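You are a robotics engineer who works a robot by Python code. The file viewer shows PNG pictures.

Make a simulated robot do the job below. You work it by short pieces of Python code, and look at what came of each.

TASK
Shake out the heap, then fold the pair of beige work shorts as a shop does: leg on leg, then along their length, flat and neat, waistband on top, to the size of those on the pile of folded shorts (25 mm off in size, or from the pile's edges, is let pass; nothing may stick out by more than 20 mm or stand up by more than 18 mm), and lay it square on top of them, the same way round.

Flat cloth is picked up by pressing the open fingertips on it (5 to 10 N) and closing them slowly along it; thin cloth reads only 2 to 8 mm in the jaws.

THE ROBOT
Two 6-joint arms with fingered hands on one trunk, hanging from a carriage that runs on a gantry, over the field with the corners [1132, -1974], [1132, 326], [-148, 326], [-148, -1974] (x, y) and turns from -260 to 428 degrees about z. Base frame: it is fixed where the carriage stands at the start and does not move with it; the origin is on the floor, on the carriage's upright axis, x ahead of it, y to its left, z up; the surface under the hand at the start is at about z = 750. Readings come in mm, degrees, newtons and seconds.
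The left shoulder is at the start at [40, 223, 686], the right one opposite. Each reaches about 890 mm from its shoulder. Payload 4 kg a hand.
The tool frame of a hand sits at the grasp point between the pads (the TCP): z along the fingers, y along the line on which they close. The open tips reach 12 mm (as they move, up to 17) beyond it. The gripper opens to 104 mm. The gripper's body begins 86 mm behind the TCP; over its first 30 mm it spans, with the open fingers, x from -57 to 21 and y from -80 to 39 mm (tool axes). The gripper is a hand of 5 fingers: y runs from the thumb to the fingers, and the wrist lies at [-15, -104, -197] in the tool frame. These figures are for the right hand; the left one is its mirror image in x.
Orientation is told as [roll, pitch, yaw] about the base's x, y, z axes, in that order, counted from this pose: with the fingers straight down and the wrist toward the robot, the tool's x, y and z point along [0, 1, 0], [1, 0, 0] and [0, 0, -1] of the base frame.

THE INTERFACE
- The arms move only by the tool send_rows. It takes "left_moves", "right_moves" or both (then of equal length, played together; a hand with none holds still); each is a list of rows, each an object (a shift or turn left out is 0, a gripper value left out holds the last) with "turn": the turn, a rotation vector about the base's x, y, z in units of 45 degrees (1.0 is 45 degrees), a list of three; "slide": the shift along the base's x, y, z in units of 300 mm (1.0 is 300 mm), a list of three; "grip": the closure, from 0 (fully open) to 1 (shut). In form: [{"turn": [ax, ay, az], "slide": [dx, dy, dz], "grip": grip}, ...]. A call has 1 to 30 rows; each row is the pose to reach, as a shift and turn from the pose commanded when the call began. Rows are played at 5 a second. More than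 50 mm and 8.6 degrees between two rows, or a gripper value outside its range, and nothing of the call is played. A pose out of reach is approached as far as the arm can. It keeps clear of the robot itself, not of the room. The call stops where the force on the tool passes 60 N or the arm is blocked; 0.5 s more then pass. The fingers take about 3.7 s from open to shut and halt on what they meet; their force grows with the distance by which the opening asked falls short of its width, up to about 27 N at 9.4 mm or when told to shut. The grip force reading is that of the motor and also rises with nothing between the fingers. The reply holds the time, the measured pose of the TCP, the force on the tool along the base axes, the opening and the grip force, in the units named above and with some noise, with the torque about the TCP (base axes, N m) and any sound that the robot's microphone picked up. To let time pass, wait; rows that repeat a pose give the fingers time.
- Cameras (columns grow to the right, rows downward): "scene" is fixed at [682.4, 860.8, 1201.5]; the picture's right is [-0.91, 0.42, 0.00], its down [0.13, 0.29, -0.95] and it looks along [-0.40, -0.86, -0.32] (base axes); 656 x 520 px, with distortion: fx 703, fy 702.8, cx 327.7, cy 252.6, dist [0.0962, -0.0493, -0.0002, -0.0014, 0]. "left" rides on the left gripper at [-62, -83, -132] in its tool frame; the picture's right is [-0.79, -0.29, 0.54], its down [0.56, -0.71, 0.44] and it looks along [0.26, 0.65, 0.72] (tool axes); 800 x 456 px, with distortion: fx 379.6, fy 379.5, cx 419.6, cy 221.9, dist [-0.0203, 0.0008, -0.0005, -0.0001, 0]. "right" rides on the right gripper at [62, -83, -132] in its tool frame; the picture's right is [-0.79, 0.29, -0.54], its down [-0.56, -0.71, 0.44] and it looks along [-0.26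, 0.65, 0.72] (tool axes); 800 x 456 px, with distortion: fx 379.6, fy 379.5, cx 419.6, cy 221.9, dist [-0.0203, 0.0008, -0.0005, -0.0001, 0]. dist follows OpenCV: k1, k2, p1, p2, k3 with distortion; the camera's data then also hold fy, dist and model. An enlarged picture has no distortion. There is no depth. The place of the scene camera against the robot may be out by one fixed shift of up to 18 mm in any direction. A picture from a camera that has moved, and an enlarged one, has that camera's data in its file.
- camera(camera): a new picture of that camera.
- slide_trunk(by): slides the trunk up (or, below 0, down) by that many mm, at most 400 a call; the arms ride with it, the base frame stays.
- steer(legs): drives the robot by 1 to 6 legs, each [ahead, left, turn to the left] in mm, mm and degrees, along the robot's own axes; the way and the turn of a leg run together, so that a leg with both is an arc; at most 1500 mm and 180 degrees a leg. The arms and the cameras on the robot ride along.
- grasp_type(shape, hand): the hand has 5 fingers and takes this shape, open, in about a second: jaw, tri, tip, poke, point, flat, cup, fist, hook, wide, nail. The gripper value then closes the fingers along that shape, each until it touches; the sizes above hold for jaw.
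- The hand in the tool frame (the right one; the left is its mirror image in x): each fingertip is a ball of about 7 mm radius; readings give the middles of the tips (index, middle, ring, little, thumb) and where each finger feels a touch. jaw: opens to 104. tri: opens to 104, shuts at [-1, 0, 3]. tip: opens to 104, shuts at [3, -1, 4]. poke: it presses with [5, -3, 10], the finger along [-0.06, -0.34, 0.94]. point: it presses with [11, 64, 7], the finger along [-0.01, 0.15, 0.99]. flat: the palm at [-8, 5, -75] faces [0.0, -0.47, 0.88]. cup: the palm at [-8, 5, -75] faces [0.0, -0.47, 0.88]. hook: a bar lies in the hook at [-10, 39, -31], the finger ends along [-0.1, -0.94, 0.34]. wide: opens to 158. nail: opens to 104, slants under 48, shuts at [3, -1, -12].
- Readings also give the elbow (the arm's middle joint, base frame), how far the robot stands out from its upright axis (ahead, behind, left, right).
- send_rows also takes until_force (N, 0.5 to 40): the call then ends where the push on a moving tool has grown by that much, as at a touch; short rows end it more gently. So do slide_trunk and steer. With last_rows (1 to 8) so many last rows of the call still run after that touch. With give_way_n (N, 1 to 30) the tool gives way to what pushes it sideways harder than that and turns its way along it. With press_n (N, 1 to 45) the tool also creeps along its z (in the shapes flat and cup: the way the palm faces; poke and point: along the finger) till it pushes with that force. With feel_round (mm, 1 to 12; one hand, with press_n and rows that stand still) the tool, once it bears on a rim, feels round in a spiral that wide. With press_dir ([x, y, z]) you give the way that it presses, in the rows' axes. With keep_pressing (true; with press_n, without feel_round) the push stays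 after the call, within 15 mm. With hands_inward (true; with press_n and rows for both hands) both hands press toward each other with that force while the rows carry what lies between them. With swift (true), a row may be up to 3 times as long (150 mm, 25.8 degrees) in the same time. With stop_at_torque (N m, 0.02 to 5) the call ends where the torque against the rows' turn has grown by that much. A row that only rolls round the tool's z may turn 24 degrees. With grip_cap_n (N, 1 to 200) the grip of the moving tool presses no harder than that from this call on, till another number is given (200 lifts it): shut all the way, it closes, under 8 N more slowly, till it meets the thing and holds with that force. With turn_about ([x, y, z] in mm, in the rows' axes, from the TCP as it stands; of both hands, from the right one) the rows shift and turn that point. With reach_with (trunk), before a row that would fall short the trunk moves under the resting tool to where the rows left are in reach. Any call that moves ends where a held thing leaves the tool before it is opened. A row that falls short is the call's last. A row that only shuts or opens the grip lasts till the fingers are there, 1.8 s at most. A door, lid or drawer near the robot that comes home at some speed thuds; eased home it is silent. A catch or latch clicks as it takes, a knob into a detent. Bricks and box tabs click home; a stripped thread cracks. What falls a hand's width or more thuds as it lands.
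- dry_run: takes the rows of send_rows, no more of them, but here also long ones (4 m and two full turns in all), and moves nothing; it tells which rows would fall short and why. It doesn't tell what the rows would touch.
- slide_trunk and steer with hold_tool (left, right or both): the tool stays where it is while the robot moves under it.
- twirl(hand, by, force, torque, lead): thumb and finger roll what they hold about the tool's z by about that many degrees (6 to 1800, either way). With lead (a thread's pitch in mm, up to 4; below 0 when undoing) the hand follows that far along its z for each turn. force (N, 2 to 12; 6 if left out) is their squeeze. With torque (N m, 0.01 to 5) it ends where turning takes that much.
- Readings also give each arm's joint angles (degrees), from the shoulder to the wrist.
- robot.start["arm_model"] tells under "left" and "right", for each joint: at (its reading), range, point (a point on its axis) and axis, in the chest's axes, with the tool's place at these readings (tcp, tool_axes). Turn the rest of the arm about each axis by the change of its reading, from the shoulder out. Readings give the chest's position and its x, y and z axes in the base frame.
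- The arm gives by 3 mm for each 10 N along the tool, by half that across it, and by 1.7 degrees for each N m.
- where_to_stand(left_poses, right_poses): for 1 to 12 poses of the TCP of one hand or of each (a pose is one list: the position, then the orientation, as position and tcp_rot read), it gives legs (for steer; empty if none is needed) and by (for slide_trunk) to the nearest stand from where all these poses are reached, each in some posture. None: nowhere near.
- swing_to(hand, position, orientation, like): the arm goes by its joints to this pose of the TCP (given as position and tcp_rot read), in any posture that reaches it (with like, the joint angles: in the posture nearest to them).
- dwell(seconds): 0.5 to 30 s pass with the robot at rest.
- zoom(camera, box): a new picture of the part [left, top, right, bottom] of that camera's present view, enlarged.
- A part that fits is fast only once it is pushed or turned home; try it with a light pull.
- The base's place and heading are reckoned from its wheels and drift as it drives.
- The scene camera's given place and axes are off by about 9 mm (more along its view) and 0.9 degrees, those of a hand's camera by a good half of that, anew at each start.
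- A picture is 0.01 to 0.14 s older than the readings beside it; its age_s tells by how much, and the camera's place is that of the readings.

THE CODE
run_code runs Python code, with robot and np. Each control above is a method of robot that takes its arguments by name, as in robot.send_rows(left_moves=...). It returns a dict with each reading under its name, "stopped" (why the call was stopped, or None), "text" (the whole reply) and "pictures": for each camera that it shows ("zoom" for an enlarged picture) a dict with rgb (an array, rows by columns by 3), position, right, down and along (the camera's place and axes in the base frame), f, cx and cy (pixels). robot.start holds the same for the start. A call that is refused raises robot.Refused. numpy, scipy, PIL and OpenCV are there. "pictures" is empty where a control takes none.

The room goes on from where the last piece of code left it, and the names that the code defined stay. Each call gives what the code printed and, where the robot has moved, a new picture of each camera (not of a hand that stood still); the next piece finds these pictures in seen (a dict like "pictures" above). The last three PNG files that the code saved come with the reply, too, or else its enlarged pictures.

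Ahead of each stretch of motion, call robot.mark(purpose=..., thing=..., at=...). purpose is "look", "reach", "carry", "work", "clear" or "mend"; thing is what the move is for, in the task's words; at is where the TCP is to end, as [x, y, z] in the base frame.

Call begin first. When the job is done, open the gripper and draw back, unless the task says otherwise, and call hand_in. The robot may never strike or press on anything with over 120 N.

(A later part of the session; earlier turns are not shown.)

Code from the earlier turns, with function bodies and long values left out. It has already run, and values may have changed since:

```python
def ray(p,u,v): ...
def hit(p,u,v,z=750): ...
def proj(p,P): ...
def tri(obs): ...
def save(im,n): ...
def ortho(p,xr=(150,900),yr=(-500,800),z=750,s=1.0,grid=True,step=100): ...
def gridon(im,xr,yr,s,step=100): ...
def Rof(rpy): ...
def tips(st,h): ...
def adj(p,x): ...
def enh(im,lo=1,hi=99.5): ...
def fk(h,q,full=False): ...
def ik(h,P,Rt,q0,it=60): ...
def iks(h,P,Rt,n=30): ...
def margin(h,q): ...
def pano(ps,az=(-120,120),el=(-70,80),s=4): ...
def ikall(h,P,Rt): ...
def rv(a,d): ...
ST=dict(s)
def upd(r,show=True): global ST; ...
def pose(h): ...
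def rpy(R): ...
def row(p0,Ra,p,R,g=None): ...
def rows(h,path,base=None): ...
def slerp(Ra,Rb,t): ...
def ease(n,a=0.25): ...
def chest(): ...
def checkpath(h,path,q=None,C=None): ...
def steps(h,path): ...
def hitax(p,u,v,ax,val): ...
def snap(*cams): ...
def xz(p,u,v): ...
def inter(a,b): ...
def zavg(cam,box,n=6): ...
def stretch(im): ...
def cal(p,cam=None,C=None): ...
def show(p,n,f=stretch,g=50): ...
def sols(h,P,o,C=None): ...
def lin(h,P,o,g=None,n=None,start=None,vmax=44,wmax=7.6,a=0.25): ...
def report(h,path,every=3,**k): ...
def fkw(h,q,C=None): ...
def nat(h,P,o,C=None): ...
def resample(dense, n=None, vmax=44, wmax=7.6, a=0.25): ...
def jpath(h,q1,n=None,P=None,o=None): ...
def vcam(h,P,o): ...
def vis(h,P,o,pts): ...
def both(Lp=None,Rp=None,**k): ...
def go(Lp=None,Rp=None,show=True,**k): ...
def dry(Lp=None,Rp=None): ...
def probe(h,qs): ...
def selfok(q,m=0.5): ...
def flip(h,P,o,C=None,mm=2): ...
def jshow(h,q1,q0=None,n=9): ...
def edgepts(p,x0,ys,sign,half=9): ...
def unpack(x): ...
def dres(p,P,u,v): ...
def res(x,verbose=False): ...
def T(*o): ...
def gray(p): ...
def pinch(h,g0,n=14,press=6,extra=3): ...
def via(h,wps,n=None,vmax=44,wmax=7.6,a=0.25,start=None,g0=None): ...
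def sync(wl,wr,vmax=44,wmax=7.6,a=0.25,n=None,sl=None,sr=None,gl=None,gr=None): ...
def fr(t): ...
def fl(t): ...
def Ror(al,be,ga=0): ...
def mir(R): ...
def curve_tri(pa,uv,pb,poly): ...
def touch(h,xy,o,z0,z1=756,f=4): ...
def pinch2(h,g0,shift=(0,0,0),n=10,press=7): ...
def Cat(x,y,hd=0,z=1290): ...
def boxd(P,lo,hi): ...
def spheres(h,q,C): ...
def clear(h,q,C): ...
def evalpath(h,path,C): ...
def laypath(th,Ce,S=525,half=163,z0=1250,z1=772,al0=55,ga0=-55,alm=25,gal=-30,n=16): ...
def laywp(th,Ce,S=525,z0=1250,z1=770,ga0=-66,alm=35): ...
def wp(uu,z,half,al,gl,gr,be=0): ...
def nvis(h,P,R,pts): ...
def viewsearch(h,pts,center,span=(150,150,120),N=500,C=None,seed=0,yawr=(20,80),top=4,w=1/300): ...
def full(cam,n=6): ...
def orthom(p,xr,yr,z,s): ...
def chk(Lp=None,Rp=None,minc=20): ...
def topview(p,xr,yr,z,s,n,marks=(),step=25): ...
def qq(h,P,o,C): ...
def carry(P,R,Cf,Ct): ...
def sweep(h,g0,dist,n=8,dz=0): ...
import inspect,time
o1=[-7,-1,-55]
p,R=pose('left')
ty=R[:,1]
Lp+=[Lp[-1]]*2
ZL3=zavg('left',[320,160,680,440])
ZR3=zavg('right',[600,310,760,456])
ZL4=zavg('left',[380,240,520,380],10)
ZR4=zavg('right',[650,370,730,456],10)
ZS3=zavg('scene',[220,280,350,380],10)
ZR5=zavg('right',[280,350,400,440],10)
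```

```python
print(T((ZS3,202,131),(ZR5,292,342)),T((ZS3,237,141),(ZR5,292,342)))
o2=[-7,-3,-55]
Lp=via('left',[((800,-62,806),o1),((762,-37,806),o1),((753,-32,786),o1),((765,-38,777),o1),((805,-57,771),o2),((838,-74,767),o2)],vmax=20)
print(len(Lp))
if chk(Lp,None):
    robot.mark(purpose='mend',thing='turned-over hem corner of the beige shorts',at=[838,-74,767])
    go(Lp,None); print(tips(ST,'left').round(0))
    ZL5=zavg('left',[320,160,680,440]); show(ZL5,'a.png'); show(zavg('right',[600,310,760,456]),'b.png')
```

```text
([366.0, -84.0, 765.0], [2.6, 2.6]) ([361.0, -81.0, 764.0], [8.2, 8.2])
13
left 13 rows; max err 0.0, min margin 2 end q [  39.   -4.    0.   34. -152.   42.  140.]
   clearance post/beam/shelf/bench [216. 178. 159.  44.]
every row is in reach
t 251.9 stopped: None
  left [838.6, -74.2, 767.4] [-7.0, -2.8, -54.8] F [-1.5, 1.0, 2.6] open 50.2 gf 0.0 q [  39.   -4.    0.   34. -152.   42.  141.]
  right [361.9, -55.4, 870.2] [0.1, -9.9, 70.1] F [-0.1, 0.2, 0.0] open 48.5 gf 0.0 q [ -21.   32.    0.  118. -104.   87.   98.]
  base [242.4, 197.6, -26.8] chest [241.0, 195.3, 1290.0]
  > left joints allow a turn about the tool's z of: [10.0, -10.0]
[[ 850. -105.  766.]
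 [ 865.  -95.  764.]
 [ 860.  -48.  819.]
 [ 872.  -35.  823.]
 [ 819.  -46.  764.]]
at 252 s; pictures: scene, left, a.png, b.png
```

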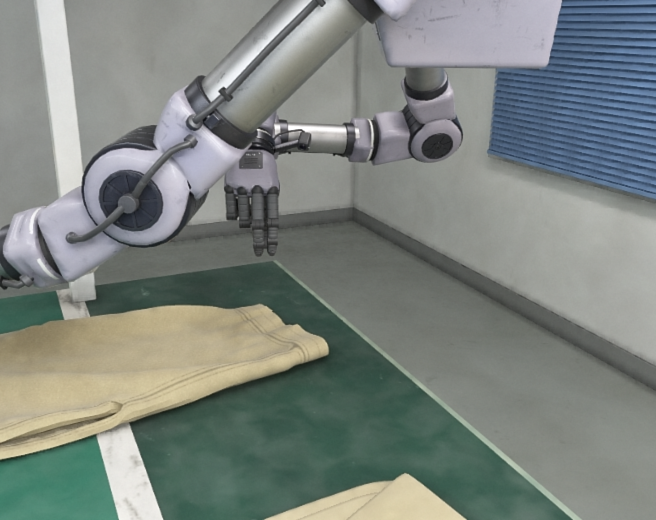

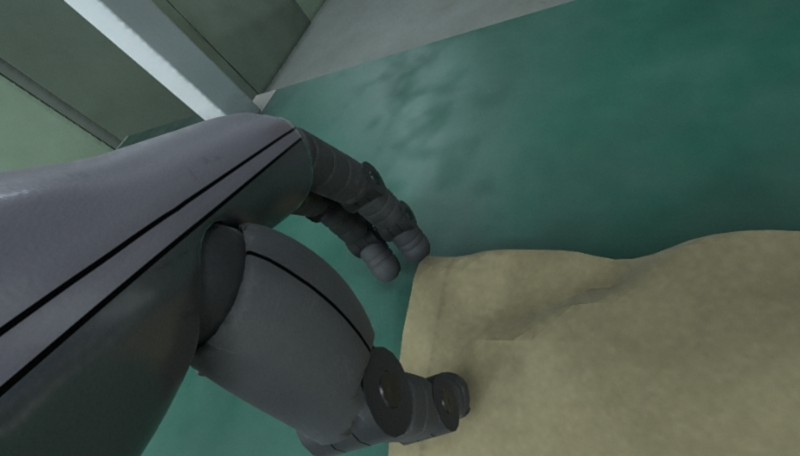

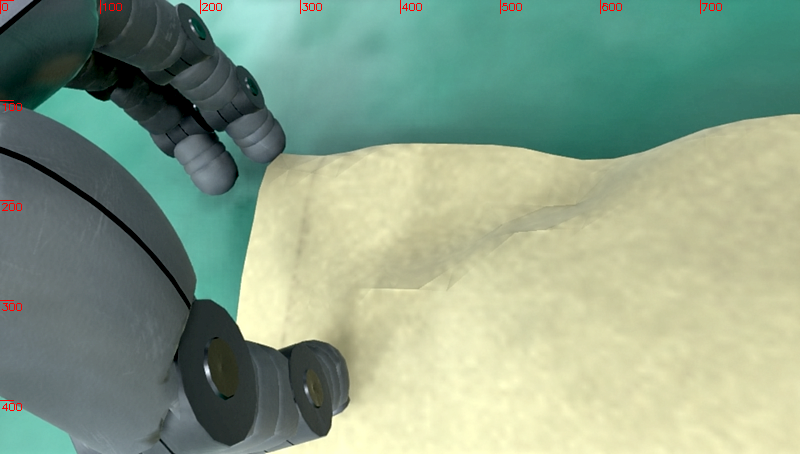

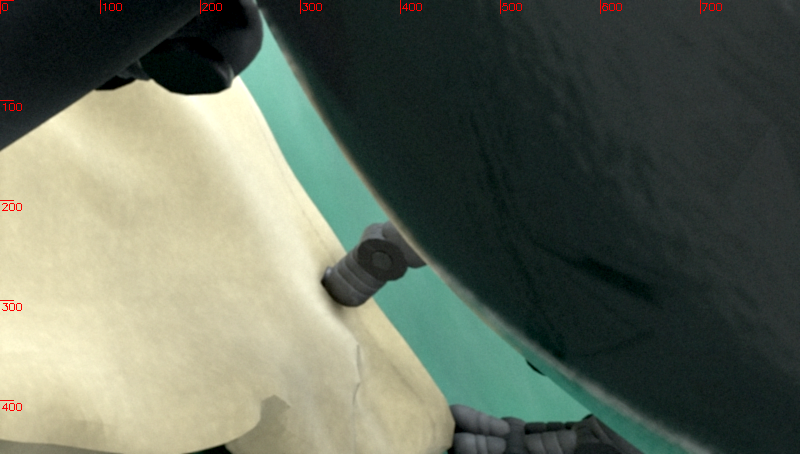

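```python
for z in(755,760): print(z,[hit(cal(ZL5),u,v,z).round(0).tolist() for u,v in[(272,154),(238,300),(400,144),(600,158),(790,114)]])
for z in(758,763,768): print(z,[hit(cal(ZR5),u,v,z).round(0).tolist() for u,v in[(292,342),(430,355),(600,338),(790,385),(190,163),(295,156)]])
# epipolar: corner of band on the scene silhouette
ZL6=zavg('left',[600,150,800,330],6); show(full('left'),'a.png')
print(tips(ST,'right').round(0), ST['right_fingertips'])
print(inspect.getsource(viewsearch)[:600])
```

```text
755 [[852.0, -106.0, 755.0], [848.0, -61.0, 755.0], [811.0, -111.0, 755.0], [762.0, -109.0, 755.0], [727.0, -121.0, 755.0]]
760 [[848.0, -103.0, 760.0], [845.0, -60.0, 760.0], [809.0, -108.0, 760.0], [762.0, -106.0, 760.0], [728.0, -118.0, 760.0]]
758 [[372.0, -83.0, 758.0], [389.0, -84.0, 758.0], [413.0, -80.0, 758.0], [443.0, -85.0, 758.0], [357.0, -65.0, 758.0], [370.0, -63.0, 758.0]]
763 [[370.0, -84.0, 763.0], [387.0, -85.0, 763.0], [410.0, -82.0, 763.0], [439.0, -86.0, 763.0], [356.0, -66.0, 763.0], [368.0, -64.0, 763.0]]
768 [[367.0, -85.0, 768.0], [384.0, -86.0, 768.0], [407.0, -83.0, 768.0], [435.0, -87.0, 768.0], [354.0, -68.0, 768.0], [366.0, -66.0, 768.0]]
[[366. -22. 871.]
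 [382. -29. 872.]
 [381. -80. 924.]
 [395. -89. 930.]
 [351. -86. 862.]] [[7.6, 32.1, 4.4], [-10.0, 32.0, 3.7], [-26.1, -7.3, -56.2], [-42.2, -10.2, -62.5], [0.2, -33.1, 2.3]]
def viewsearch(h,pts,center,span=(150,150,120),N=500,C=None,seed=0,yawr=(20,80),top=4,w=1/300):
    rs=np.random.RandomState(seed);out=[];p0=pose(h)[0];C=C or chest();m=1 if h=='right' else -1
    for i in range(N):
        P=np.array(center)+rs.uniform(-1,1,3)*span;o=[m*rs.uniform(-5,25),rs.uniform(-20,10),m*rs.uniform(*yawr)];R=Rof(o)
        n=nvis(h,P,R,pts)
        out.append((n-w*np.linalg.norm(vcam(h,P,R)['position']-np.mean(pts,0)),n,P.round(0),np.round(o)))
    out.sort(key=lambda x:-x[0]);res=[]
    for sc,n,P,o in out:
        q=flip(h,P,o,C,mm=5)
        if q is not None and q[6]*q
at 252 s; pictures: a.png
```

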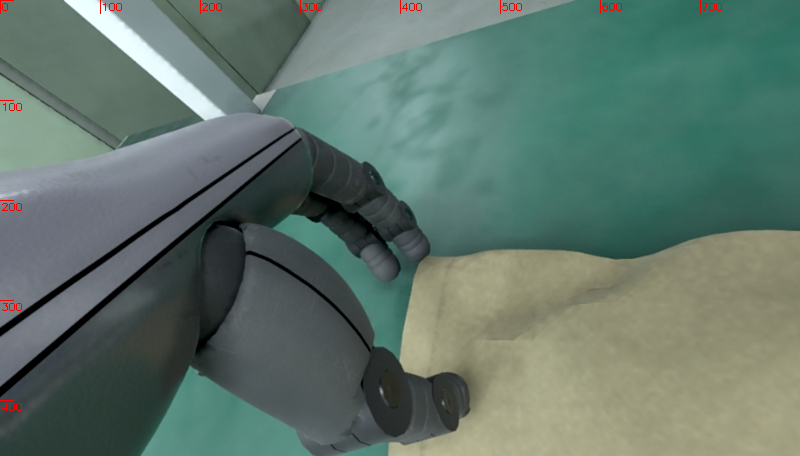

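```python
for o in([-7,-3,-55],[-7,-1,-55],[-10,-1,-55],[-10,0,-60],[-12,0,-60],[-7,0,-65]):
    print(o,[qq('left',P,o,chest()) for P in((838,-93,762),(838,-93,775),(832,-84,762))])
RR=Ror(15,0,-10)
print(rpy(RR),qq('right',(389,-63,770),RR,chest()),qq('right',(368,-42,770),Ror(10,0,-10),chest()))
tp=np.array(ST['right_fingertips'])@RR.T; print(tp.round(1))
```

```text
[-7, -3, -55] [([44, -6, 23, -150, 36, 138], 211), ([42, -6, 30, -153, 40, 141], 211), ([40, -5, 31, -152, 40, 140], 215)]
[-7, -1, -55] [([47, -6, 19, -152, 36, 139], 209), ([44, -6, 27, -155, 41, 143], 209), ([42, -6, 29, -154, 41, 142], 213)]
[-10, -1, -55] [([51, -6, 9, -143, 33, 132], 216), ([46, -5, 22, -150, 40, 140], 216), ([43, -5, 25, -149, 40, 139], 220)]
[-10, 0, -60] [None, None, ([50, -5, 12, -143, 38, 129], 227)]
[-12, 0, -60] [None, None, None]
[-7, 0, -65] [None, None, ([53, -5, 6, -141, 36, 121], 229)]
[ -0. -15.  80.] ([-12, 20, 93, -111, 97, 72], 149) ([-18, 19, 101, -117, 95, 75], 174)
[[ -1.9  33.    4.1]
 [ 15.4  29.6   4.7]
 [ 22.  -25.8  52.4]
 [ 37.  -33.   57.7]
 [ -5.6 -30.9 -10.8]]
at 252 s; pictures: none, as the robot has not moved
```

```python
oL=[-7,-1.5,-55]
Lp,Rp=sync([((838,-78,777),oL,0.53),((838,-91,777),oL,0.56),((838,-93,771),oL,0.57)],[((380,-62,830),Ror(10,-3,-13),0.52),((386,-65,800),RR,0.52),((386,-65,780),RR,0.52)],vmax=22,wmax=5,gl=0.52,gr=0.52)
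if chk(Lp,Rp):
    robot.mark(purpose='mend',thing='corners of the upper half of the beige shorts',at=[386,-65,769])
    go(Lp,Rp,show=False)
    touch('left',(838,-93),oL,768,z1=757,f=3)
    touch('right',(386,-65),RR,776,z1=762,f=3)
    print(tips(ST,'left').round(0),tips(ST,'right').round(0))
    show(zavg('left',[320,160,680,440]),'a.png'); show(zavg('right',[240,160,600,456]),'b.png')
```

```text
left 6 rows; max err 0.0, min margin 9 end q [  44.   -6.    0.   26. -154.   40.  142.]
   clearance post/beam/shelf/bench [210. 178. 159.  47.]
right 6 rows; max err 0.0, min margin 18 end q [ -13.   21.    0.   94. -110.   97.   74.]
   clearance post/beam/shelf/bench [152. 362. 304.  63.]
every row is in reach
t 255.1 stopped: stopped in row 3 (left hand): the force on the tool changed by as much as was asked; the commanded pose now lies on the row's line, as far along as the tool got
  left [838.8, -92.6, 765.2] [-7.0, -1.5, -54.7] F [-0.6, 0.9, 2.4] open 44.3 gf 0.0 q [  45.   -6.    0.   23. -153.   37.  140.]
  right [386.2, -65.7, 779.9] [-0.3, -15.0, 80.1] F [0.1, 0.1, 0.0] open 48.5 gf 0.0 q [ -13.   21.    0.   94. -110.   97.   74.]
  base [242.4, 197.6, -26.8] chest [241.1, 195.2, 1290.0]
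  > left joints allow a turn about the tool's z of: [0.0, 0.0]
  > stopped in row 3 (left hand): the force on the tool changed by as much as was asked; the commanded pose now lies on the row's line, as far along as the tool got
t 256.4 stopped: stopped in row 4 (right hand): the force on the tool changed by as much as was asked; the commanded pose now lies on the row's line, as far along as the tool got
  left [838.7, -92.6, 765.0] [-7.0, -1.6, -54.7] F [-0.3, 0.3, 2.0] open 44.1 gf 0.0 q [  45.   -6.    0.   23. -153.   37.  140.]
  right [386.2, -65.2, 771.1] [-0.3, -15.0, 80.1] F [0.0, 0.1, 0.3] open 48.5 gf 0.0 q [ -12.   20.    0.   93. -110.   96.   72.]
  base [242.4, 197.6, -26.8] chest [241.0, 195.2, 1290.0]
  > right_touch: [-, -, -, -, [4.4, -35.4, 11.7]]
  > right joints allow a turn about the tool's z of: [90.0, -20.0]
  > stopped in row 4 (right hand): the force on the tool changed by as much as was asked; the commanded pose now lies on the row's line, as far along as the tool got
[[ 849. -122.  763.]
 [ 865. -112.  761.]
 [ 861.  -67.  817.]
 [ 873.  -55.  821.]
 [ 821.  -69.  761.]] [[384. -32. 775.]
 [402. -36. 776.]
 [408. -91. 824.]
 [423. -98. 829.]
 [381. -95. 760.]]
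at 256 s; pictures: scene, right, left, a.png, b.png
```

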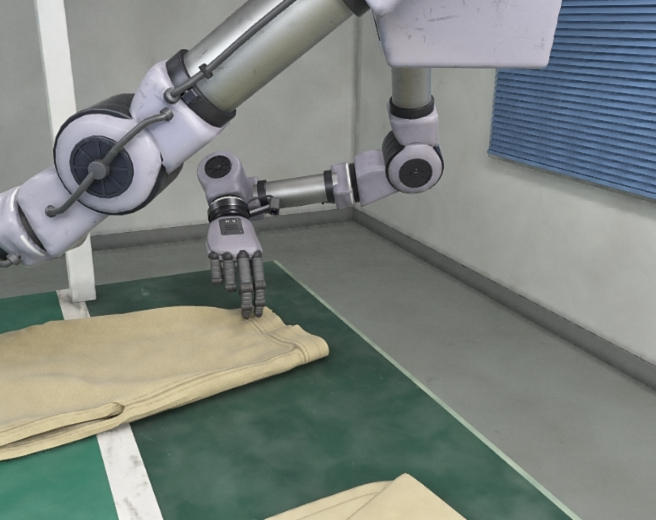

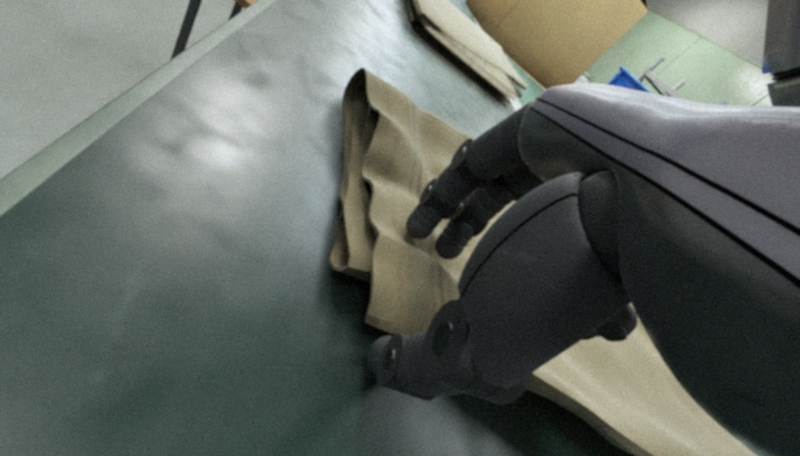

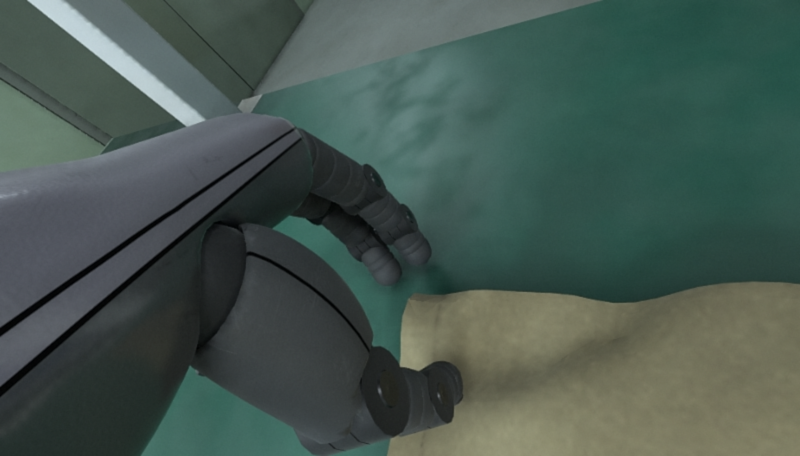

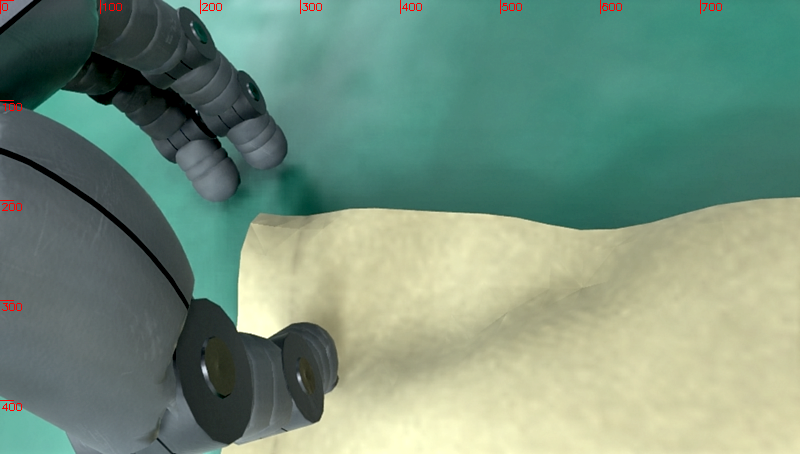

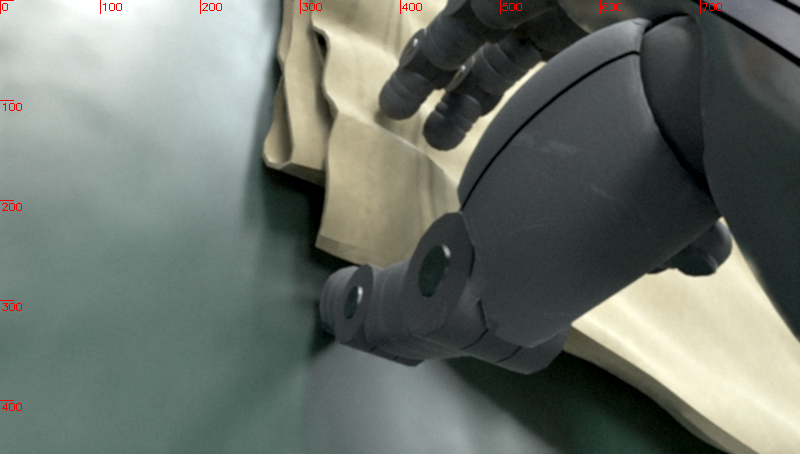

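```python
ZR6=zavg('right',[240,160,600,456])
print(T((ZR6,316,246),(ZR5,292,342)),T((ZR6,268,167),(ZR5,190,163)))
R=pose('left')[1]
robot.mark(purpose='mend',thing='hem corner of the upper leg',at=[834,-86,763])
pinch2('left',0.57,shift=tuple(-R[:,1]*[1,1,0]*9),n=9,press=6)
show(zavg('left',[320,160,680,440]),'a.png')
```

```text
([372.0, -83.0, 757.0], [0.0, 0.0]) ([356.0, -65.0, 757.0], [1.5, 1.5])
t 259.9 stopped: None
  left [834.7, -87.2, 762.1] [-7.1, -1.9, -54.6] F [0.1, 0.2, 6.3] open 4.4 gf 27.2 q [  42.   -6.    0.   28. -153.   39.  141.]
  right [386.6, -65.4, 771.1] [-0.3, -15.0, 80.1] F [0.0, 0.3, 0.3] open 49.6 gf 0.1 q [ -12.   20.    0.   93. -110.   96.   72.]
  base [242.4, 197.6, -26.8] chest [241.2, 195.1, 1290.0]
  > left joints allow a turn about the tool's z of: [10.0, 0.0]
[[-7.3, 12.1, 4.2], [9.7, 7.0, 2.5], [26.0, -7.6, -62.1], [42.3, -10.2, -67.6], [-0.7, -3.2, 1.2]]
at 260 s; pictures: scene, left, a.png
```

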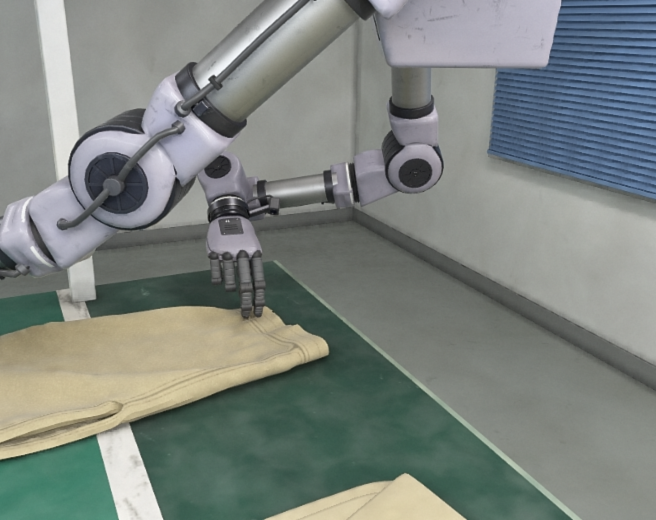

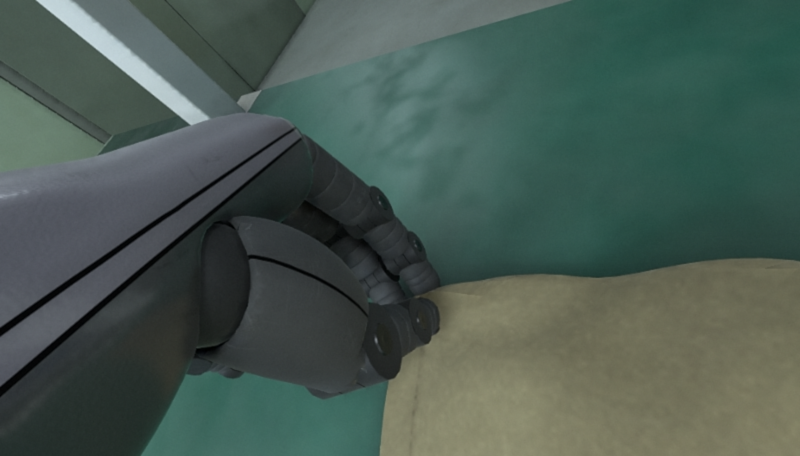

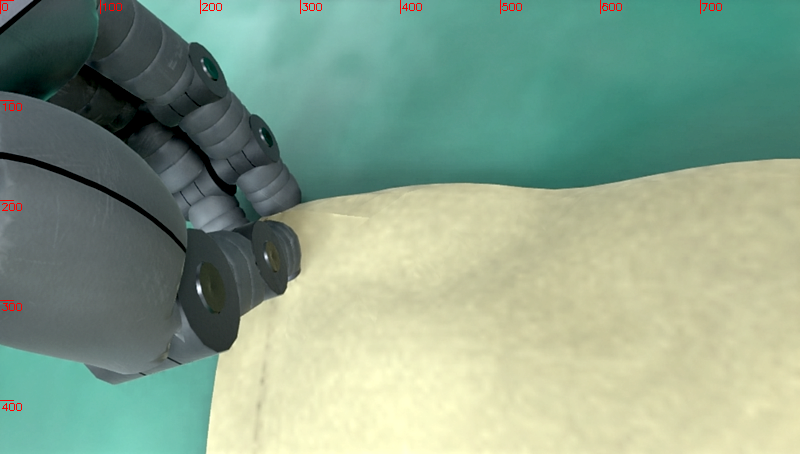

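```python
robot.mark(purpose='mend',thing='waistband corner of the upper half',at=[386,-66,767])
rr=[]
for t in np.linspace(0,1,10)[1:]:
    rr.append({'grip':float(0.52+0.48*t),'slide':[0.0,float(-1*t/300),float(-4.5*min(t/0.6,1)/300)]})
rr+=[rr[-1]]*4
upd(robot.send_rows(right_moves=rr)); print(tips(ST,'right').round(0))
show(zavg('right',[240,160,600,456]),'a.png'); show(zavg('scene',[200,270,350,380]),'b.png')
```

```text
t 263.3 stopped: None
  left [834.8, -87.2, 762.1] [-7.1, -1.9, -54.6] F [-0.1, -0.1, 6.1] open 4.0 gf 27.1 q [  42.   -6.    0.   28. -153.   39.  141.]
  right [386.8, -65.6, 767.4] [-0.4, -15.1, 80.1] F [0.6, 1.5, 1.7] open 4.9 gf 26.8 q [ -12.   20.    0.   92. -110.   96.   71.]
  base [242.4, 197.6, -26.8] chest [241.3, 195.1, 1290.0]
  > left_touch: [-, [14.3, 3.9, 10.9], -, -, -]
  > right joints allow a turn about the tool's z of: [90.0, -30.0]
[[382. -54. 766.]
 [398. -58. 767.]
 [409. -91. 829.]
 [424. -98. 834.]
 [387. -69. 767.]]
at 263 s; pictures: scene, right, a.png, b.png
```

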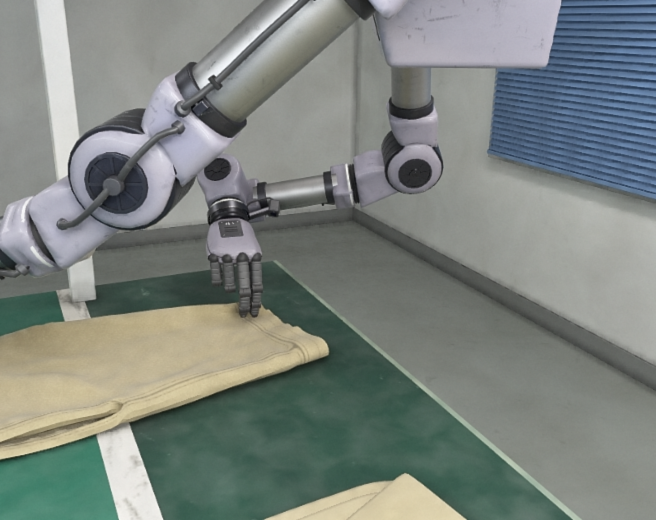

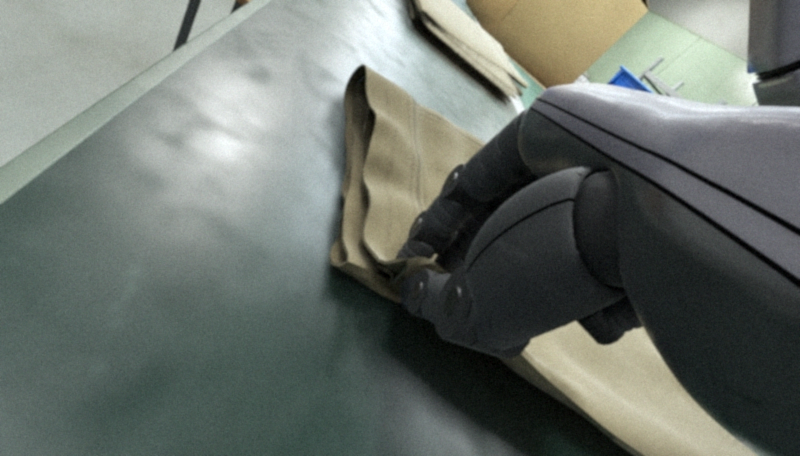

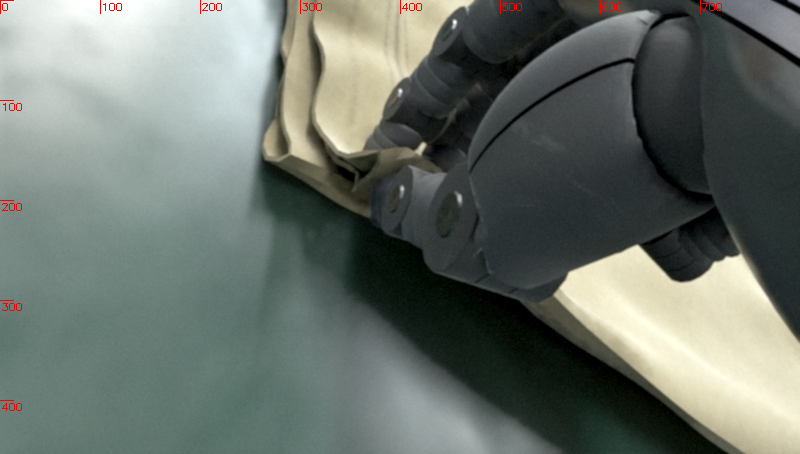

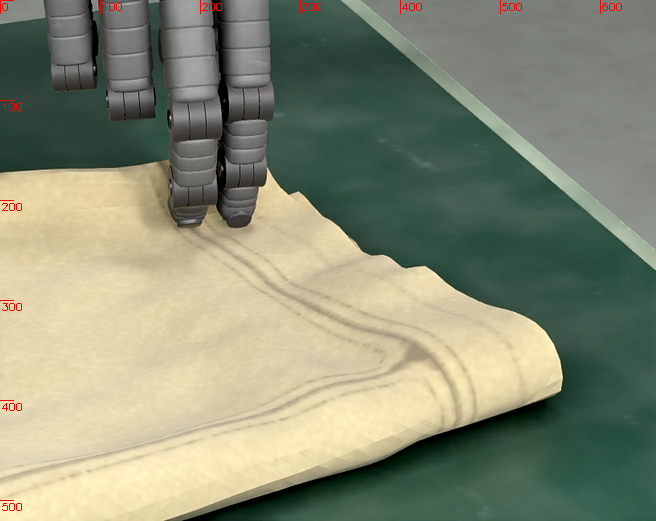

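```python
print(pose('left')[0],pose('right')[0],ST['left_opening'],ST['right_opening'],ST['time_s'])
A0=np.array([335,125,0.]);U=np.array([0.988,0.152,0]);N_=np.array([0.152,-0.988,0])
def arc(al,r,th,z0=760): 
    return A0+U*al+N_*r*np.cos(np.radians(th))+np.array([0,0,z0+r*np.sin(np.radians(th))])
wl=[((830,-76,790),oL),(arc(450,258,22),[-7,0,-58])]
wr=[((384,-60,788),RR),(arc(17,184,22),Ror(18,0,-12))]
print([w[0] for w in wl],[w[0] for w in wr])
Lp,Rp=sync(wl,wr,vmax=26,wmax=5)
if chk(Lp,Rp):
    robot.mark(purpose='mend',thing='upper half of the beige shorts',at=arc(17,184,22).round(0).tolist())
    go(Lp,Rp)
```

```text
[834.8 -87.2 762.1] [386.8 -65.6 767.4] 4.0 4.9 263.3
[(830, -76, 790), array([816. , -42.9, 856.6])] [(384, -60, 788), array([377.7, -41. , 828.9])]
left 5 rows; max err 0.0, min margin 5 end q [  31.   -3.    0.   66. -159.   69.  150.]
   clearance post/beam/shelf/bench [216. 177. 158.  51.]
right 5 rows; max err 0.0, min margin 18 end q [ -16.   22.    0.  105. -104.   96.   82.]
   clearance post/beam/shelf/bench [153. 362. 303.  61.]
every row is in reach
t 264.8 stopped: None
  left [813.8, -40.9, 853.9] [-6.9, 0.0, -57.9] F [-0.4, 0.9, 0.6] open 1.9 gf 12.2 q [  31.   -3.    0.   67. -159.   69.  150.]
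  right [376.3, -41.5, 827.9] [0.6, -17.9, 77.9] F [0.8, 0.2, -0.5] open 3.0 gf 27.1 q [ -16.   22.    0.  104. -104.   97.   82.]
  base [242.4, 197.6, -26.8] chest [241.0, 195.3, 1290.0]
  > left joints allow a turn about the tool's z of: [50.0, 0.0]
  > right joints allow a turn about the tool's z of: [80.0, -20.0]
at 265 s; pictures: scene, right, left
```

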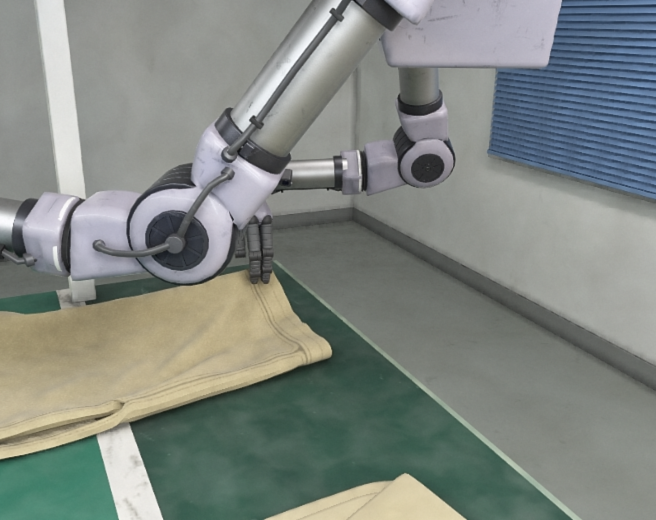

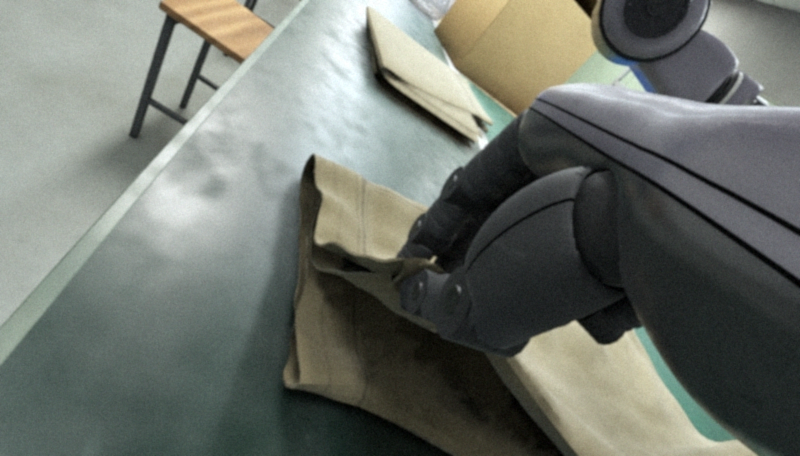

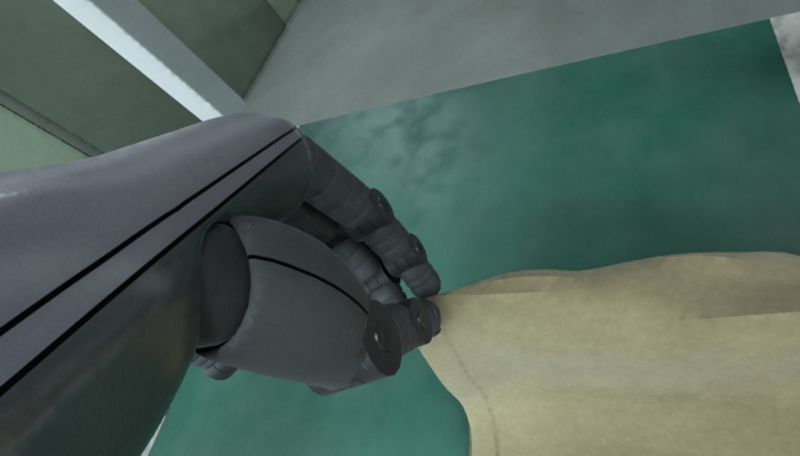

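```python
show(zavg('left',[340,240,500,380]),'a.png')
wl=[(arc(446,250,45),[-7,0,-61]),(arc(443,244,68),[-7,0,-64]),(arc(441,240,90),[-7,0,-66])]
wr=[(arc(13,178,45),Ror(25,0,-15)),(arc(11,174,68),Ror(32,0,-18)),(arc(10,171,90),Ror(38,0,-20))]
print([w[0] for w in wl],[w[0] for w in wr])
Lp,Rp=sync(wl,wr,vmax=34,wmax=5)
print(chk(Lp,Rp),ST['left_gripper_force'],ST['left_opening'])
```

```text
[array([802.5,  18.1, 936.8]), array([786.6, 102. , 986.2]), array([ 770.7,  192. , 1000. ])] [array([367. ,   2.6, 885.9]), array([355.8,  62.3, 921.3]), array([344.9, 126.5, 931. ])]
left 11 rows; max err 0.0, min margin 6 end q [  19.   35.    0.  105. -119.   90.  160.]
   clearance post/beam/shelf/bench [251. 170. 159. 139.]
right 11 rows; max err 0.0, min margin 18 end q [ -37.    2.    0.  126. -103.   95.   87.]
   clearance post/beam/shelf/bench [171. 362. 304. 118.]
every row is in reach
True 12.2 1.9
at 265 s; pictures: scene, a.png
```

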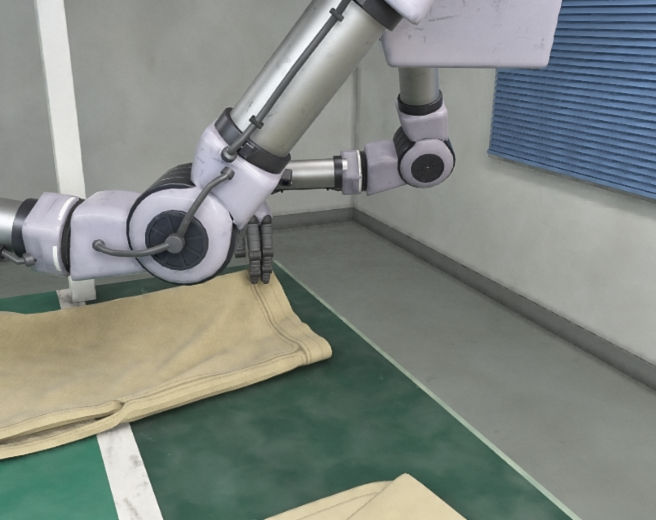

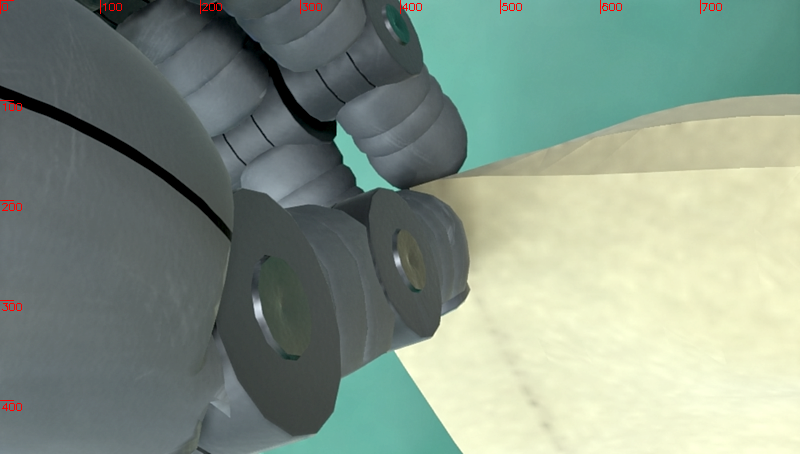

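```python
robot.mark(purpose='mend',thing='upper half of the beige shorts',at=arc(10,171,90).round(0).tolist())
go(Lp,Rp)
```

```text
t 267.8 stopped: None
  left [771.2, 191.2, 999.6] [-7.0, 0.1, -66.1] F [-0.3, 0.5, 0.1] open 0.8 gf 12.3 q [  20.   34.    0.  105. -119.   90.  160.]
  right [345.4, 126.7, 931.6] [-0.3, -38.1, 69.8] F [0.6, -0.3, -0.3] open 3.0 gf 27.6 q [ -38.    2.    0.  126. -103.   95.   87.]
  base [242.4, 197.6, -26.8] chest [241.0, 195.1, 1290.0]
  > left joints allow a turn about the tool's z of: [50.0, -10.0]
  > right joints allow a turn about the tool's z of: [70.0, -20.0]
at 268 s; pictures: scene, right, left
```

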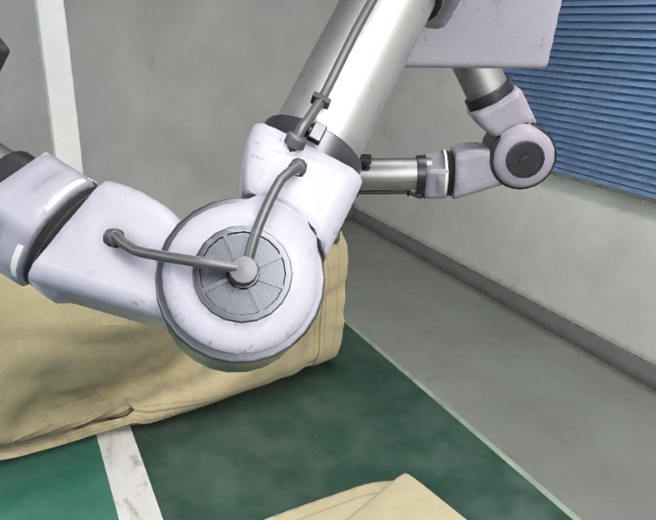

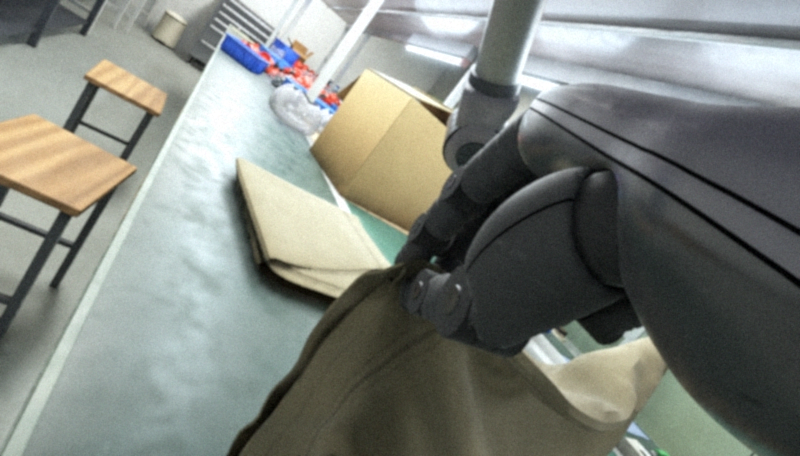

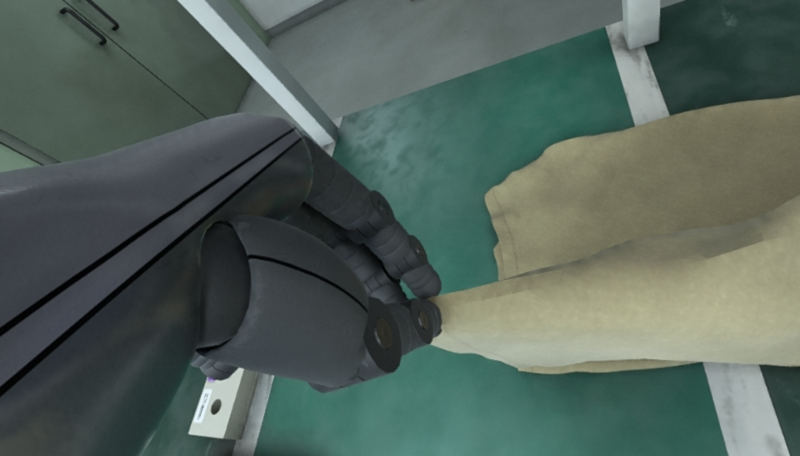

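```python
PL7=full('left'); ZL7=zavg('left',[460,100,680,300],8)
topview(PL7,(480,880),(-140,230),755,2,'a.png'); show(ZL7,'b.png'); show(zavg('scene',[0,300,360,480]),'c.png')
```

```text
at 269 s; pictures: a.png, b.png, c.png
```

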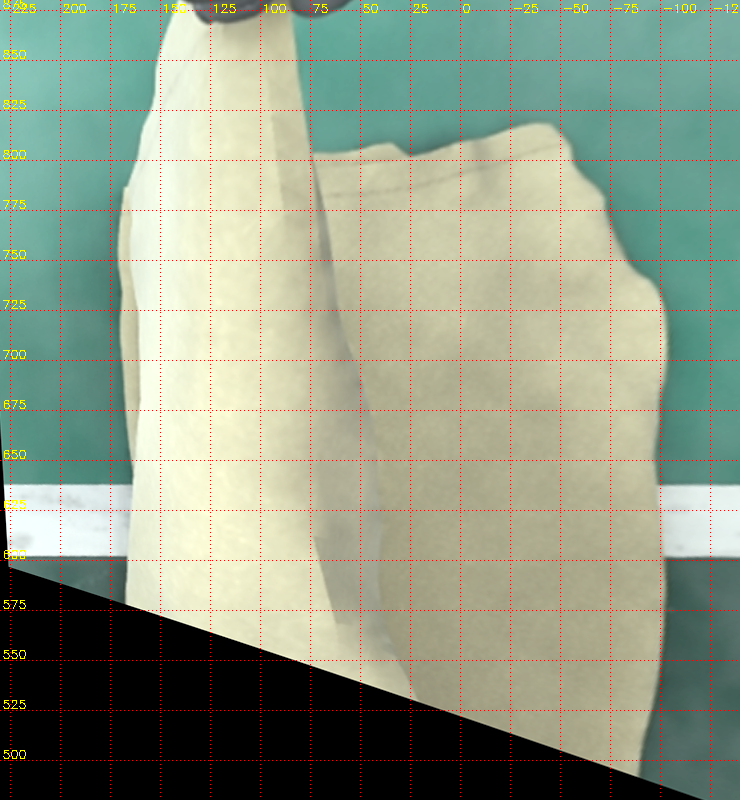

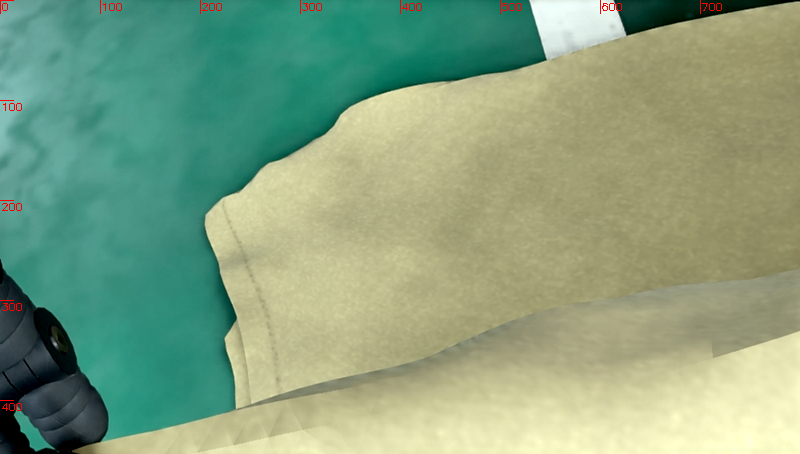

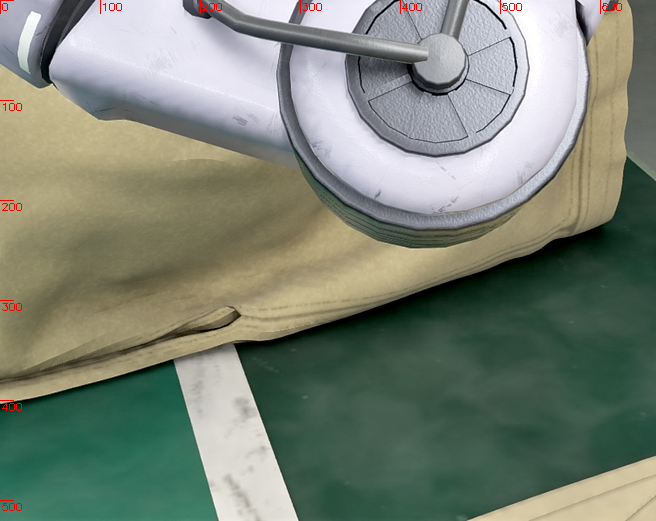

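```python
wl=[(arc(440,243,62),[-7,0,-63]),(arc(439,249,35),[-7,0,-59]),(arc(438,255,14),[-7,0,-56]),((807,-66,778),oL)]
wr=[(arc(9,170,62),Ror(30,0,-17)),(arc(8,171,35),Ror(22,0,-13)),(arc(8,172,14),Ror(17,0,-10)),((369,-45,777),RR)]
print([w[0] for w in wl],[w[0] for w in wr])
Lp,Rp=sync(wl,wr,vmax=32,wmax=5)
if chk(Lp,Rp):
    robot.mark(purpose='work',thing='leg on leg of the beige shorts',at=[369,-45,777])
    go(Lp,Rp)
    show(zavg('right',[240,40,600,400]),'a.png')
```

```text
[array([787.1,  79.2, 974.6]), array([799.7,  -9.8, 902.8]), array([805.4, -52.9, 821.7]), (807, -66, 778)] [array([356. ,  47.5, 910.1]), array([364.2, -12.2, 858.1]), array([368.3, -38.7, 801.6]), (369, -45, 777)]
left 15 rows; max err 0.0, min margin 3 end q [  31.   -6.    0.   51. -159.   51.  147.]
   clearance post/beam/shelf/bench [218. 170. 159.  54.]
right 15 rows; max err 0.0, min margin 18 end q [ -17.   20.    0.   98. -111.   96.   74.]
   clearance post/beam/shelf/bench [171. 362. 304.  60.]
every row is in reach
t 272.5 stopped: None
  left [806.5, -65.9, 778.1] [-7.0, -1.2, -55.1] F [-0.5, 0.4, 0.8] open 0.0 gf 12.2 q [  31.   -6.    0.   51. -159.   52.  147.]
  right [368.9, -45.1, 776.3] [0.3, -14.8, 80.0] F [-0.1, 0.3, 0.2] open 3.0 gf 26.8 q [ -16.   20.    0.   98. -111.   96.   74.]
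  base [242.4, 197.6, -26.8] chest [241.0, 195.2, 1290.0]
  > left joints allow a turn about the tool's z of: [30.0, 0.0]
  > right joints allow a turn about the tool's z of: [90.0, -20.0]
at 273 s; pictures: scene, right, left, a.png
```

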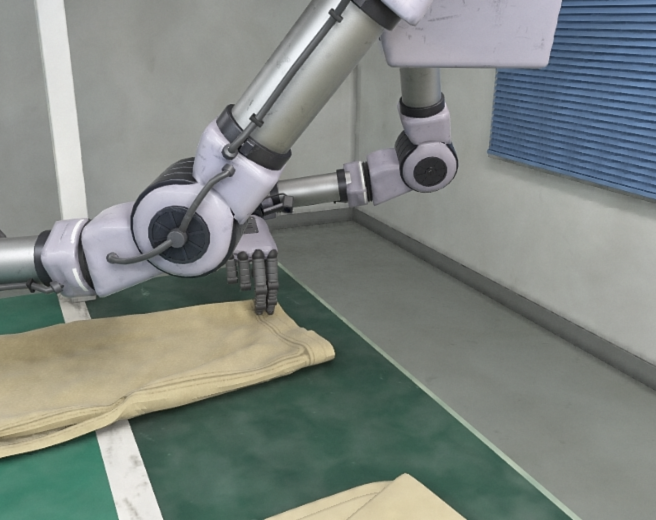

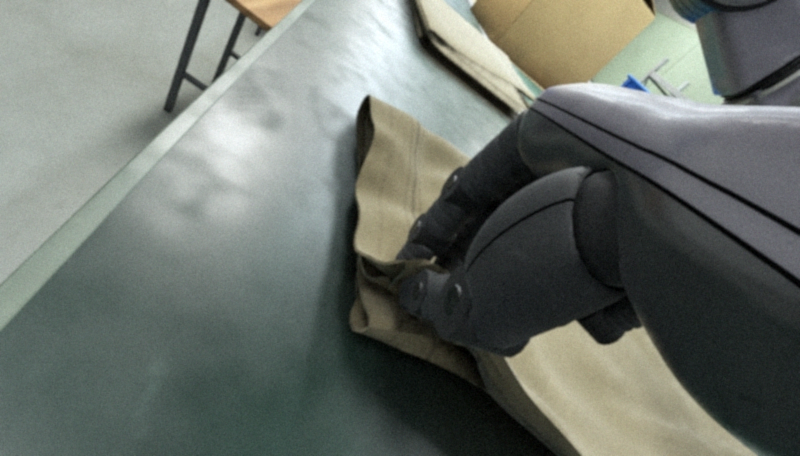

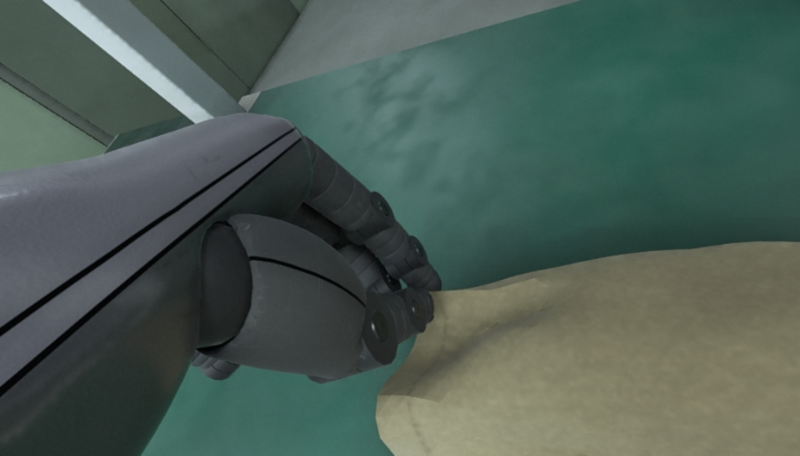

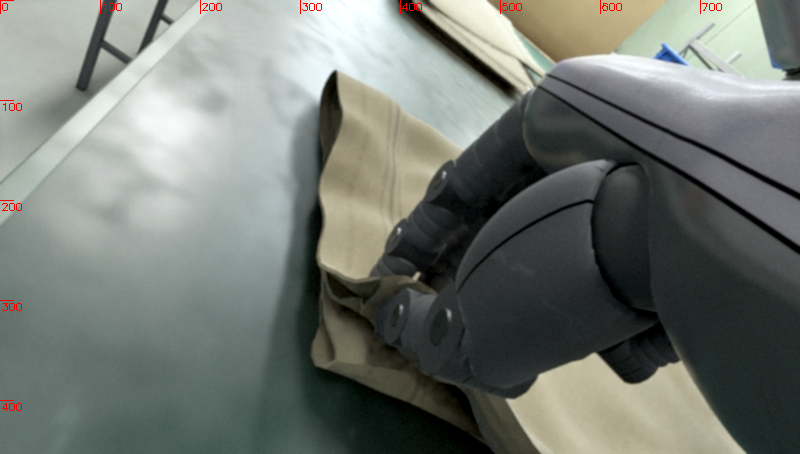

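```python
PL8=full('left'); PR8=full('right'); PS8=full('scene')
topview(PS8,(280,760),(-160,220),757,1.6,'a.png'); topview(PL8,(620,880),(-170,40),760,3,'b.png',step=10)
topview(PR8,(300,520),(-120,170),758,2.6,'c.png',step=20)
```

```text
at 273 s; pictures: a.png, b.png, c.png
```

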